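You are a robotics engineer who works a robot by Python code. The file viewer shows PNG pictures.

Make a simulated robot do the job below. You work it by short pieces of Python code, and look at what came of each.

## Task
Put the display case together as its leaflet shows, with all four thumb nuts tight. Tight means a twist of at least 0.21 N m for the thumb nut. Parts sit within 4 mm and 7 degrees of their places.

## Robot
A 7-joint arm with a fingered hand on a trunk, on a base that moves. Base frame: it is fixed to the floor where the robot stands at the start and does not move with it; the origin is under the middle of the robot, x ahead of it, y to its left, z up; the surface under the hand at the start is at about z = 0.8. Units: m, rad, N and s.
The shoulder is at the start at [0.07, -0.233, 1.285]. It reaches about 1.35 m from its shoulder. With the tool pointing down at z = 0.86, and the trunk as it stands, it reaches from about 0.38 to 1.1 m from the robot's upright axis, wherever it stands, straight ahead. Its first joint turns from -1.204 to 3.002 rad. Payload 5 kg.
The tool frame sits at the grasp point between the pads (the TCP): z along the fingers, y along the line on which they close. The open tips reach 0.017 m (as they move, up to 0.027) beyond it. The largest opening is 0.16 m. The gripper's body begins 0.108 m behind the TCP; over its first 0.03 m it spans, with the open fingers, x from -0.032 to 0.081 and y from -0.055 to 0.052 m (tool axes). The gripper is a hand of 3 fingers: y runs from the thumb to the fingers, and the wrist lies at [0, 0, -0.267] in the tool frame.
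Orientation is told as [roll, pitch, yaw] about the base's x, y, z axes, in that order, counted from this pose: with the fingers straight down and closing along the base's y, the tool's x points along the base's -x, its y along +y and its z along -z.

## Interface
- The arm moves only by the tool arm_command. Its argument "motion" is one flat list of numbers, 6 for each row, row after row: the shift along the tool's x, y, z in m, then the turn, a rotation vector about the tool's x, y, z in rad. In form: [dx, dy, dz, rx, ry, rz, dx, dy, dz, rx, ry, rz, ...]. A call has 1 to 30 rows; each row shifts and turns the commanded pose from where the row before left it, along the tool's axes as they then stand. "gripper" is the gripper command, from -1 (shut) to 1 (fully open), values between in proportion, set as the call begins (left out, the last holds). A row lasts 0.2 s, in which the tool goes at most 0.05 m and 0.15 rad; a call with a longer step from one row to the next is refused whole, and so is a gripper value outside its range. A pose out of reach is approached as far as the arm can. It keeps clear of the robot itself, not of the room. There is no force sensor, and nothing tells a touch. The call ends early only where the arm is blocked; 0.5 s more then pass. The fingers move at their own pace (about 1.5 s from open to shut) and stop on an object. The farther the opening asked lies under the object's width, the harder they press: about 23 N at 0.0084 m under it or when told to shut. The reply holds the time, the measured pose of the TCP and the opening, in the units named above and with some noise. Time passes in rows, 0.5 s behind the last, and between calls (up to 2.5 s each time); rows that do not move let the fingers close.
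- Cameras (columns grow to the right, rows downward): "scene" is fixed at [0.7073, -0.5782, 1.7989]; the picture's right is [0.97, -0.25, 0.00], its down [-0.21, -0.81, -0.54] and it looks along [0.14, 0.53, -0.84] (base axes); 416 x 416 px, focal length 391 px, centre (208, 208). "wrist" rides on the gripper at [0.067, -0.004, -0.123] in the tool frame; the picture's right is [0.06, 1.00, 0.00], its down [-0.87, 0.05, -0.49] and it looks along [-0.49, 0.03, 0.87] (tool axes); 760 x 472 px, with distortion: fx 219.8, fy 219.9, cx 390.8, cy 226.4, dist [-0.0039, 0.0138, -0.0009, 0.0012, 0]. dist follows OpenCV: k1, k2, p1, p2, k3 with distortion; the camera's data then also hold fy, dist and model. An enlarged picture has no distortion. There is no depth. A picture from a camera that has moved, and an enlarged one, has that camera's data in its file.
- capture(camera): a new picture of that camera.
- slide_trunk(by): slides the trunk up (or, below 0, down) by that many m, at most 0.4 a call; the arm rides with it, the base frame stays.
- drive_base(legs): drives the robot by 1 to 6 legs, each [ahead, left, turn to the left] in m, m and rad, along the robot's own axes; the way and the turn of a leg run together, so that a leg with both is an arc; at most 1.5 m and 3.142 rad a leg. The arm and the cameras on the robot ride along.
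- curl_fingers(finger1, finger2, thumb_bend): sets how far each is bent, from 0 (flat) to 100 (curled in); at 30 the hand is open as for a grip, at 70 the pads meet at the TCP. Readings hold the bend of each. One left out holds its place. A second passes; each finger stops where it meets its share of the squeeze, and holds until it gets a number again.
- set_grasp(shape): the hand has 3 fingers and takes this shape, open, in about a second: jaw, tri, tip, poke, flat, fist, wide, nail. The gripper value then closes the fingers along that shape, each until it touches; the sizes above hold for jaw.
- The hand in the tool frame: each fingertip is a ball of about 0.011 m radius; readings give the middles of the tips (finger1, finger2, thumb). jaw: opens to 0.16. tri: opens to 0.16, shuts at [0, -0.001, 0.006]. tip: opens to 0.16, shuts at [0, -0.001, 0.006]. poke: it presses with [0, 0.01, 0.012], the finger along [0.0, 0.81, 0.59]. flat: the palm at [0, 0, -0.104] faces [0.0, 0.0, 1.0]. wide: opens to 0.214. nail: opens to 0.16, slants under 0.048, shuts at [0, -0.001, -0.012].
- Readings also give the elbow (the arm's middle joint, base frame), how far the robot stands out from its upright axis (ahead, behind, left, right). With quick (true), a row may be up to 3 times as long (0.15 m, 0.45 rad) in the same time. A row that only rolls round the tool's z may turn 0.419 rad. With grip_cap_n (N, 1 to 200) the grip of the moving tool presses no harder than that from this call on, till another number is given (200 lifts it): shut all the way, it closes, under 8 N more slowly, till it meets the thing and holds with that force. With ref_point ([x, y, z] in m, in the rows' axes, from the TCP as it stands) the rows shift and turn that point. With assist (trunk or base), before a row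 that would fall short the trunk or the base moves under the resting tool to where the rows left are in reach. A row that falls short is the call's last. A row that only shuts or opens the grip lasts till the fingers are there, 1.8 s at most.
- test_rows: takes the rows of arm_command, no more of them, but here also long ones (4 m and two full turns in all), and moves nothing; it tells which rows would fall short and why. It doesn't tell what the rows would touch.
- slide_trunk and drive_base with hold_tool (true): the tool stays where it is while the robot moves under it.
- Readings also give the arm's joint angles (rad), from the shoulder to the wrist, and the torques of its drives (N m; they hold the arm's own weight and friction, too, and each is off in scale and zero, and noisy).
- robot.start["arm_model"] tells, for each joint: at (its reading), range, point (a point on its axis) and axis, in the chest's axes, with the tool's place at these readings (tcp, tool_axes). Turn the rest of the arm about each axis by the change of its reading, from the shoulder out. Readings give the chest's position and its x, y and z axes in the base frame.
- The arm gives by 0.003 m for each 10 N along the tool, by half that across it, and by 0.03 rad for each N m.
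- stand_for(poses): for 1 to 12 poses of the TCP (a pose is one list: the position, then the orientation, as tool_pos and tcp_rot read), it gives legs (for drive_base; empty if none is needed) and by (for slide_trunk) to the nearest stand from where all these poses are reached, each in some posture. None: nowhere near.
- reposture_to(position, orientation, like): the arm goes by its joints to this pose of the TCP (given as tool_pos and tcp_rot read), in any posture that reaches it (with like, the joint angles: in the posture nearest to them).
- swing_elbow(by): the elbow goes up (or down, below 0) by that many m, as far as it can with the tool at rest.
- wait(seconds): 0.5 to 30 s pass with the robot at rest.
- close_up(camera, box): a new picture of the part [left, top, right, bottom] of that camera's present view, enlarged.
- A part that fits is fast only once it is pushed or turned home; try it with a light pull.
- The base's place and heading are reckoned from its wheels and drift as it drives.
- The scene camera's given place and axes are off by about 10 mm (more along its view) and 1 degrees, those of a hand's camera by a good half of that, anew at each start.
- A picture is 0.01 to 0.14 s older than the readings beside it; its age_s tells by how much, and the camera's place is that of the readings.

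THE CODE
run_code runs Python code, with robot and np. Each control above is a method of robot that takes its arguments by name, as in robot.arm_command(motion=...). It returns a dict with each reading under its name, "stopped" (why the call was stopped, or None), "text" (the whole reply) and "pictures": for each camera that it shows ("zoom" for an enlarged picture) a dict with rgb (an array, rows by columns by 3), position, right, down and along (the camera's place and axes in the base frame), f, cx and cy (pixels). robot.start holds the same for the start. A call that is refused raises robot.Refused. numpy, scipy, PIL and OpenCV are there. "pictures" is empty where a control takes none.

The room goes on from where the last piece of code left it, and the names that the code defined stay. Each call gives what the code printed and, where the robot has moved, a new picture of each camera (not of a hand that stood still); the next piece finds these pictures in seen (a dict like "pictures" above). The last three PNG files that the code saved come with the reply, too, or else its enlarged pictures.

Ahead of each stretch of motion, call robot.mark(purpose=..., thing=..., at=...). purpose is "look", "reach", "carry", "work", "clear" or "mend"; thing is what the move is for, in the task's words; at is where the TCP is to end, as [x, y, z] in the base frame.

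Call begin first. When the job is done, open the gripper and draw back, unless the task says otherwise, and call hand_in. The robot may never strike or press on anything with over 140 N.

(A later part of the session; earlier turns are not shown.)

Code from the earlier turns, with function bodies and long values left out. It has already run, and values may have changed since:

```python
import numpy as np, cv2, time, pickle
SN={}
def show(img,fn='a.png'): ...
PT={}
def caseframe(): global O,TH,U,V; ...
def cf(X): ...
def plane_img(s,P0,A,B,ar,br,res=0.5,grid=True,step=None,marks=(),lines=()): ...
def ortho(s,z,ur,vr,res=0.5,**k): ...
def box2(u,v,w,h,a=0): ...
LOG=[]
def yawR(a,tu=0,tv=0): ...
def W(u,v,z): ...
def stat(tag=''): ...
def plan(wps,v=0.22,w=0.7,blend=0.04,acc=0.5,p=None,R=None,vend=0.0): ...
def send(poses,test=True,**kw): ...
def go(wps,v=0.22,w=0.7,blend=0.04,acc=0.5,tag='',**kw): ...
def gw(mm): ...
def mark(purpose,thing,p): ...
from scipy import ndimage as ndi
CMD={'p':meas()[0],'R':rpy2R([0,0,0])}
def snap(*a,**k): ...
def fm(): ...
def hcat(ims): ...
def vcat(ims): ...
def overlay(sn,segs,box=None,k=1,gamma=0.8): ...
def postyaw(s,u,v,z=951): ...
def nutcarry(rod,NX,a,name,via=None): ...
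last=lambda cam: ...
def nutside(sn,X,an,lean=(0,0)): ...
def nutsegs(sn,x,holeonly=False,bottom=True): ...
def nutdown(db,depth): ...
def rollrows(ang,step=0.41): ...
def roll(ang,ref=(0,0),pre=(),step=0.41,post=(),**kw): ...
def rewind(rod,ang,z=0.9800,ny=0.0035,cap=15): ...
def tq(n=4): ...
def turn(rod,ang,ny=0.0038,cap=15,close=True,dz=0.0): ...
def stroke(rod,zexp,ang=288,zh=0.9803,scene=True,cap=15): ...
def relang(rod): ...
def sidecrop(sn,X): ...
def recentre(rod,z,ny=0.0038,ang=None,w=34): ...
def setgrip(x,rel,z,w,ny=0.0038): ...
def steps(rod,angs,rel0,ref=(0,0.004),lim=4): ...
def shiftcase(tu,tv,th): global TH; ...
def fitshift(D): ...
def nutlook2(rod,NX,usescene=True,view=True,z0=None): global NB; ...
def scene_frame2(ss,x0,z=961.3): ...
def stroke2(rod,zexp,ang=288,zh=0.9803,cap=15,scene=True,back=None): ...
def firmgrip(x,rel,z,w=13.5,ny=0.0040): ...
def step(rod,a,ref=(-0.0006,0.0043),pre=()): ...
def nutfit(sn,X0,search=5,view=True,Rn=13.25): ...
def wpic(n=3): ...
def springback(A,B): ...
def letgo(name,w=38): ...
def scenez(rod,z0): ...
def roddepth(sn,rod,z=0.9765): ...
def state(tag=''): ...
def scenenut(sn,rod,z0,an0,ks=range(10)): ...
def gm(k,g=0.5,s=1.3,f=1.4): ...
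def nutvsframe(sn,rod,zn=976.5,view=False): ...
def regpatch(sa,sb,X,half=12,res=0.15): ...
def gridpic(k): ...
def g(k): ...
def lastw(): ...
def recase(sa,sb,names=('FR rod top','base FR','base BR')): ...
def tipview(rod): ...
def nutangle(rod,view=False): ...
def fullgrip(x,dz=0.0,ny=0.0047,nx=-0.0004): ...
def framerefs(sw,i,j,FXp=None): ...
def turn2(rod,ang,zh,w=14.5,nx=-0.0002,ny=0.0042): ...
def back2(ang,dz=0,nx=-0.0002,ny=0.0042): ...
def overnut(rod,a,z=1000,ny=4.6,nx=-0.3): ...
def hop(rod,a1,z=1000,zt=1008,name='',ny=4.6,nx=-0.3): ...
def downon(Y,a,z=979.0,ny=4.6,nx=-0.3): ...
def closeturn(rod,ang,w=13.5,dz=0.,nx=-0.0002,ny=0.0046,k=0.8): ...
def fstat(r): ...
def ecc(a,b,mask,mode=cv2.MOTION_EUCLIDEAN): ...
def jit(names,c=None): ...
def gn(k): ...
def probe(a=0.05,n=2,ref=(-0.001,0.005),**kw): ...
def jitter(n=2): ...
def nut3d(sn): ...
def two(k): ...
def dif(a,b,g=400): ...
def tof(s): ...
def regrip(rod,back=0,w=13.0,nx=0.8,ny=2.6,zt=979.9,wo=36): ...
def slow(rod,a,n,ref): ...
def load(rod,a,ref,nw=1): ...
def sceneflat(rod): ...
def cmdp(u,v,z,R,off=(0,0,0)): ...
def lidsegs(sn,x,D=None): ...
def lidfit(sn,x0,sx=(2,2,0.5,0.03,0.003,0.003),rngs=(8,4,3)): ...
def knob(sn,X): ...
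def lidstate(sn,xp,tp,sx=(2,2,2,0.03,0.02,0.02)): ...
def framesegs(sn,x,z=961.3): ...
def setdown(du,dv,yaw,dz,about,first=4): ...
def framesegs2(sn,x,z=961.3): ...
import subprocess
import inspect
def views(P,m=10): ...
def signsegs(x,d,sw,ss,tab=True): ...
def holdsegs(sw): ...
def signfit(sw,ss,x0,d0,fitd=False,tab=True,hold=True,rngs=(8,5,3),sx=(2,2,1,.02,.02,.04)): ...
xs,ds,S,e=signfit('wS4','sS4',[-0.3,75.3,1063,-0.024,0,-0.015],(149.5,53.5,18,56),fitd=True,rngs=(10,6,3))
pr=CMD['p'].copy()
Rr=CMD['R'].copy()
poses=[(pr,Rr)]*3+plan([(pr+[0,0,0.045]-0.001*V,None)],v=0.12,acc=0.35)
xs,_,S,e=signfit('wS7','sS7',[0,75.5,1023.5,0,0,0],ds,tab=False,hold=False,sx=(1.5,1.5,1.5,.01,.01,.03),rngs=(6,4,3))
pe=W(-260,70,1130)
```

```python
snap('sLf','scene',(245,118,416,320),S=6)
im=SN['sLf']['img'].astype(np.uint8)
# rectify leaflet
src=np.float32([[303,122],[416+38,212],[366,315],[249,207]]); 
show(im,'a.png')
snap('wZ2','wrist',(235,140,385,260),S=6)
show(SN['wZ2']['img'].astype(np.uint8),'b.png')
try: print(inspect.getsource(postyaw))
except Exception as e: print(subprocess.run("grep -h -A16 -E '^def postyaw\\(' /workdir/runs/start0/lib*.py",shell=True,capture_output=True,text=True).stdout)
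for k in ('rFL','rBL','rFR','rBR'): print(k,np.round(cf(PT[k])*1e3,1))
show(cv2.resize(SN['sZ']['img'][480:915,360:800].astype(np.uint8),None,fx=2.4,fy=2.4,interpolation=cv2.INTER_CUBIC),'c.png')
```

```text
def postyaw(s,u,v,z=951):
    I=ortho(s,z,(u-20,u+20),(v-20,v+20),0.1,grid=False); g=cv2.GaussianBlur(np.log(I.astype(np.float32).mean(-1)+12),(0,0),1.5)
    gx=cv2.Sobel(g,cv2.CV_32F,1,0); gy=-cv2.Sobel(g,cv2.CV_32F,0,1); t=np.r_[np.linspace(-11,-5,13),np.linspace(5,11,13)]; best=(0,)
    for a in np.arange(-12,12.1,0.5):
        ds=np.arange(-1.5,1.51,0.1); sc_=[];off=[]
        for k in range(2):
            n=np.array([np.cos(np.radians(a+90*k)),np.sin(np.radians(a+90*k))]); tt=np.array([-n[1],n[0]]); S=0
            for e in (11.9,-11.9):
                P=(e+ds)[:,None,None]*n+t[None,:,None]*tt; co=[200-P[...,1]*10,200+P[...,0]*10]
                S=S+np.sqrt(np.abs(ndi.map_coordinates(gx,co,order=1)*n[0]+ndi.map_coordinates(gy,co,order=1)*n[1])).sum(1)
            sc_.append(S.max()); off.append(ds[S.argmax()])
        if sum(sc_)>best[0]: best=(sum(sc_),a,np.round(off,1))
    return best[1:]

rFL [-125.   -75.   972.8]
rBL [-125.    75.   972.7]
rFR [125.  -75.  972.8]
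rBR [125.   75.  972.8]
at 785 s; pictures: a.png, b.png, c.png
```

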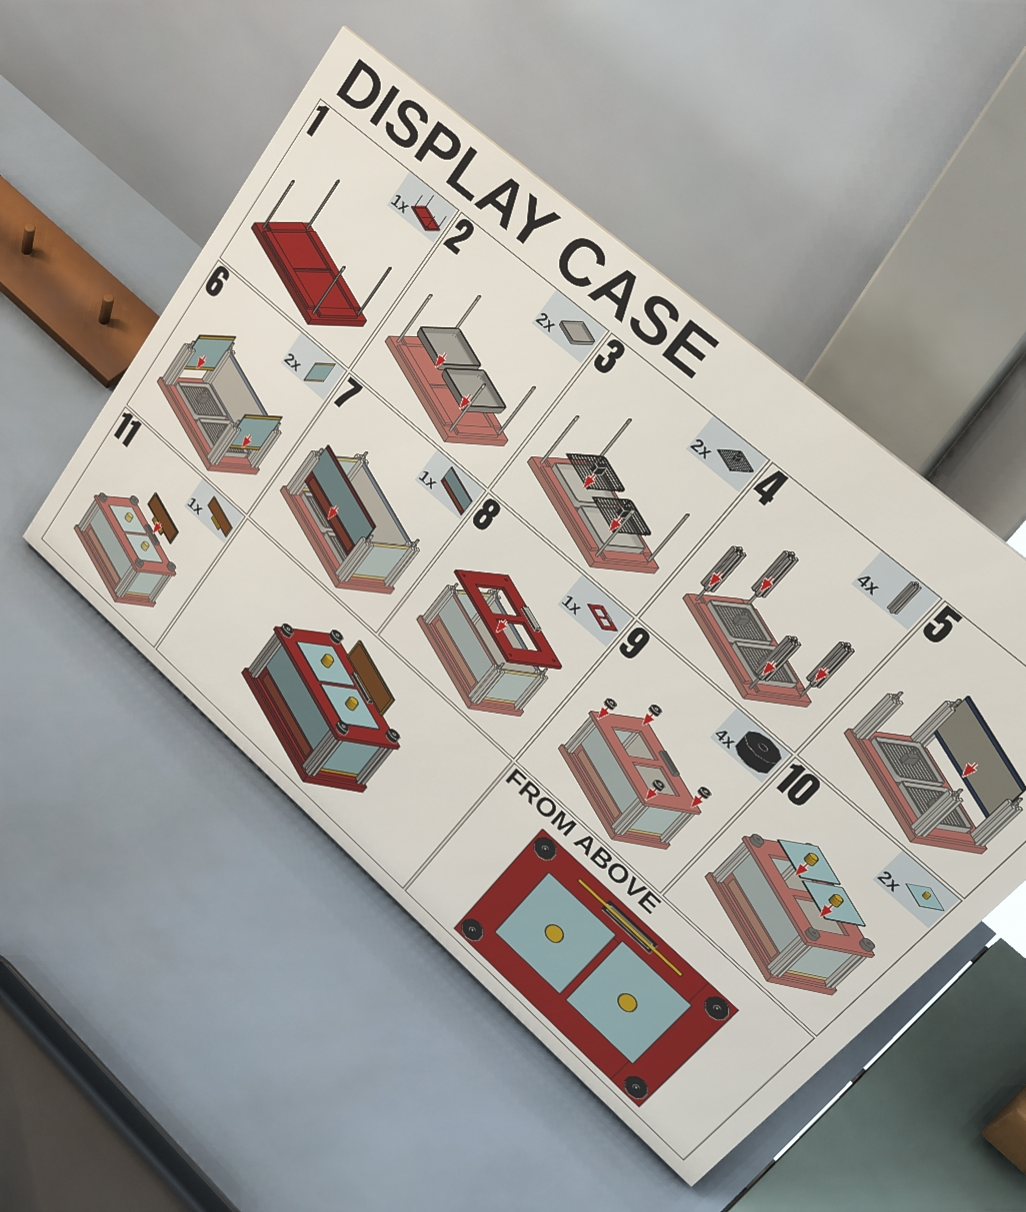

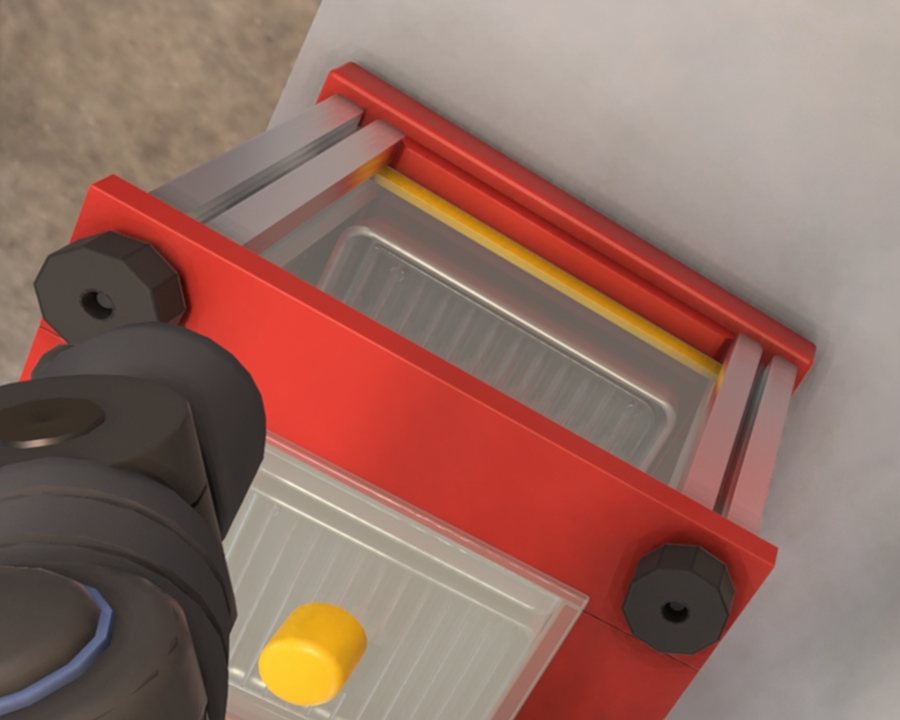

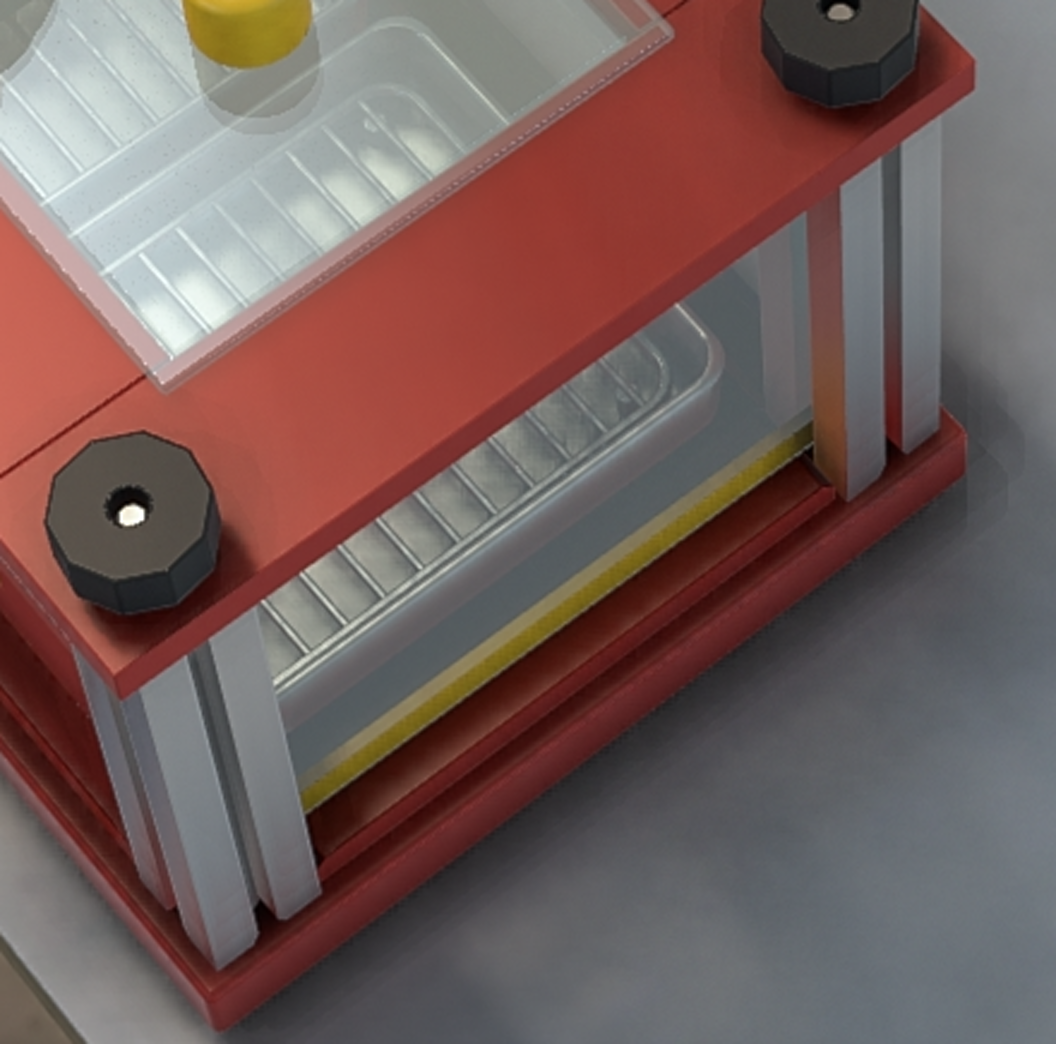

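```python
zb=811.0
ims=[ortho('sZ',zb,(107,147),(57,97),0.08,step=5,lines=[box2(125,75,24,24)]),ortho('sZ',zb,(107,147),(-93,-53),0.08,step=5,lines=[box2(125,-75,24,24)])]
ims2=[ortho('wZ2',zb,(-147,-107),(57,97),0.08,step=5,lines=[box2(-125,75,24,24)]),ortho('wZ2',zb,(-147,-107),(-93,-53),0.08,step=5,lines=[box2(-125,-75,24,24)])]
show(vcat([hcat(ims),hcat(ims2)]),'a.png')
show(ortho('sZ',963.5,(-150,150),(-100,100),0.28,step=20,lines=[box2(-55,0,100,110),box2(54.5,0,100,110)]),'b.png')
nn=[]
for s in ('sN7','sZ'):
    nn.append(hcat([ortho(s,976.4,(u-19,u+19),(v-19,v+19),0.15,step=10) for u,v in((-125,75),(-125,-75),(125,75),(125,-75))]))
show(vcat(nn),'c.png')
```

```text
at 785 s; pictures: a.png, b.png, c.png
```

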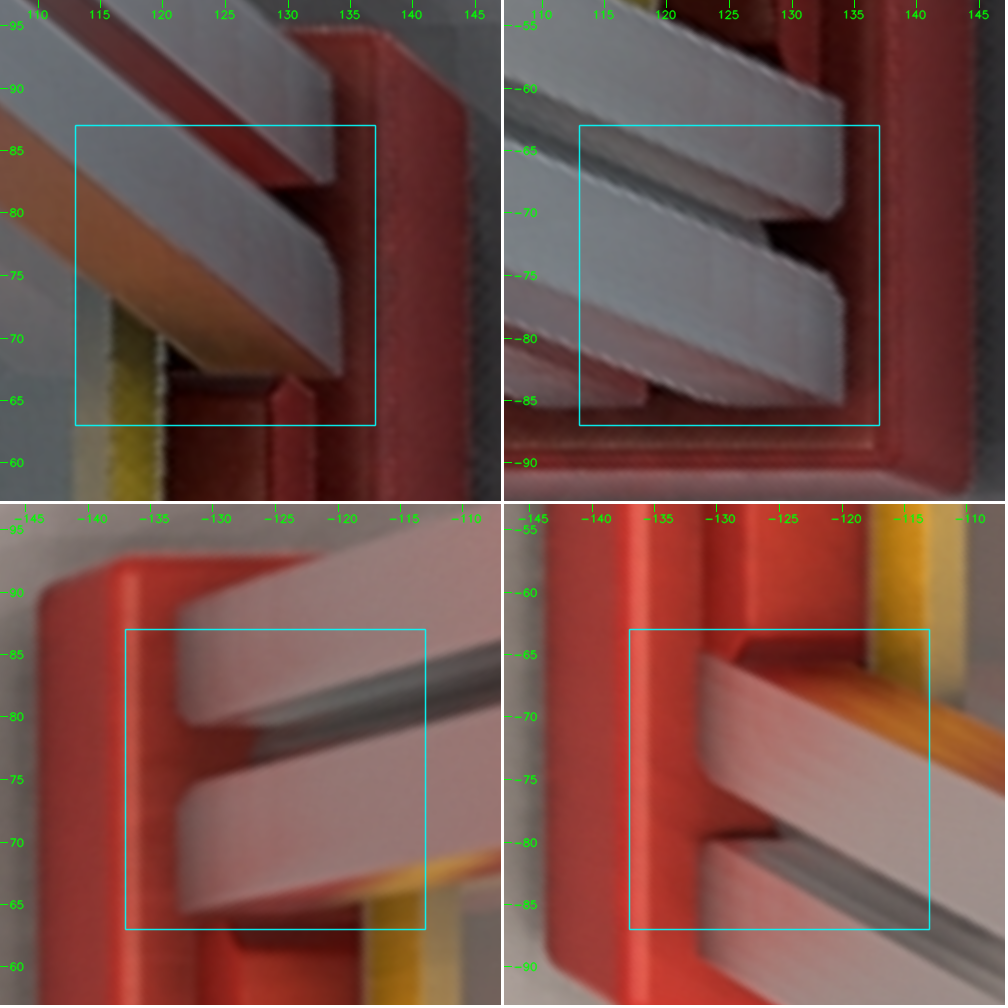

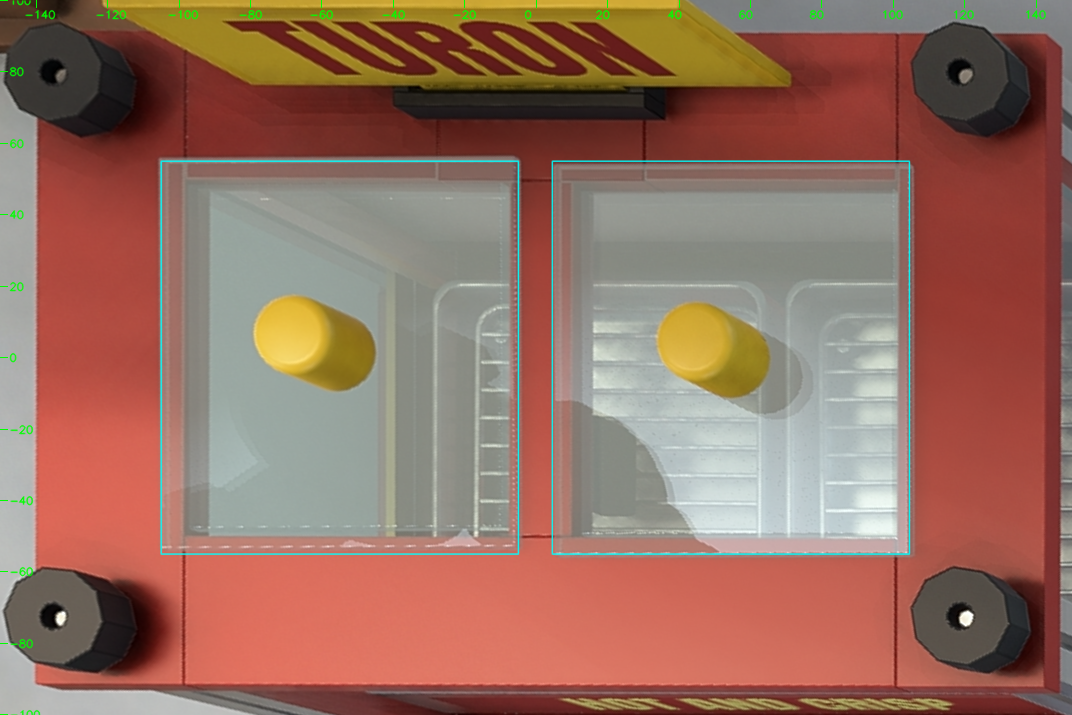

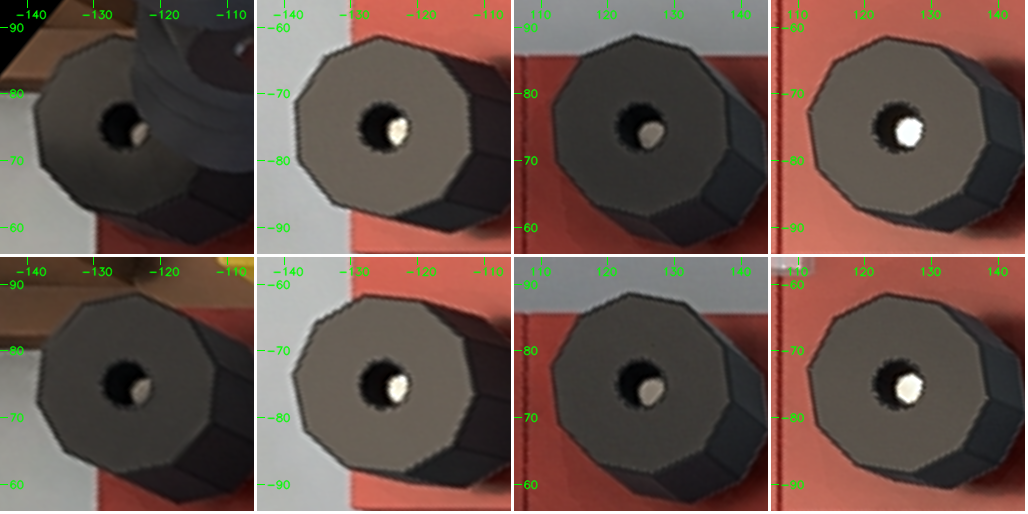

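```python
def nutang(s,u,v):
    I=ortho(s,976.4,(u-19,u+19),(v-19,v+19),0.1,grid=False); g=cv2.GaussianBlur(np.log(I.astype(np.float32).mean(-1)+12),(0,0),1.5)
    gx=cv2.Sobel(g,cv2.CV_32F,1,0); gy=-cv2.Sobel(g,cv2.CV_32F,0,1); best=(0,)
    t=np.linspace(-3.4,3.4,9)
    for a_ in np.arange(0,36,0.5):
        an=np.radians(a_+36*np.arange(10)); n=np.c_[np.cos(an),np.sin(an)]; tt=np.c_[-n[:,1],n[:,0]]
        for du in np.arange(-1,1.1,0.25):
            for dv in np.arange(-1,1.1,0.25):
                P=13.0*n[:,None]+t[None,:,None]*tt[:,None]+[du,dv]; co=[190-P[...,1]*10,190+P[...,0]*10]
                sc_=np.sqrt(np.abs(ndi.map_coordinates(gx,co,order=1)*n[:,0:1]+ndi.map_coordinates(gy,co,order=1)*n[:,1:2])).sum()
                if sc_>best[0]: best=(sc_,a_)
    return best[1]
nn=[]
for s in ('sL0','sL1','sM1','sS1','sZ'):
    try:
        print(s,[nutang(s,u,v) for u,v in((-125,75),(-125,-75),(125,75),(125,-75))])
        nn.append(hcat([ortho(s,976.4,(u-19,u+19),(v-19,v+19),0.19,step=10) for u,v in((-125,75),(-125,-75),(125,75),(125,-75))]))
    except Exception as ex: print(s,ex)
show(vcat(nn),'c.png')
```

```text
sL0 tuple index out of range
sL1 tuple index out of range
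sM1 [np.float64(30.0), np.float64(12.0), np.float64(7.5), np.float64(8.5)]
sS1 [np.float64(29.5), np.float64(12.0), np.float64(7.0), np.float64(9.0)]
sZ [np.float64(29.5), np.float64(12.0), np.float64(7.0), np.float64(8.5)]
at 785 s; pictures: c.png
```

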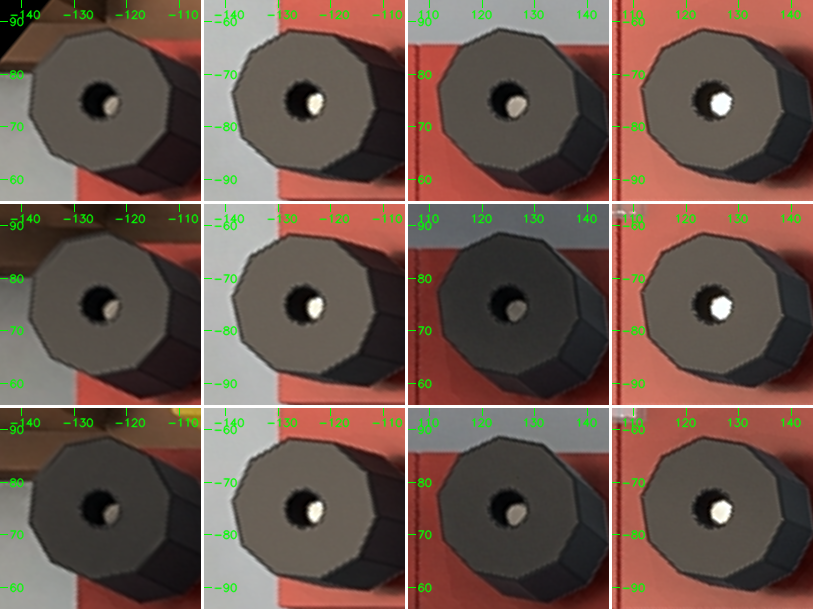

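Request:
hand_in()

```text
Handed in.
```

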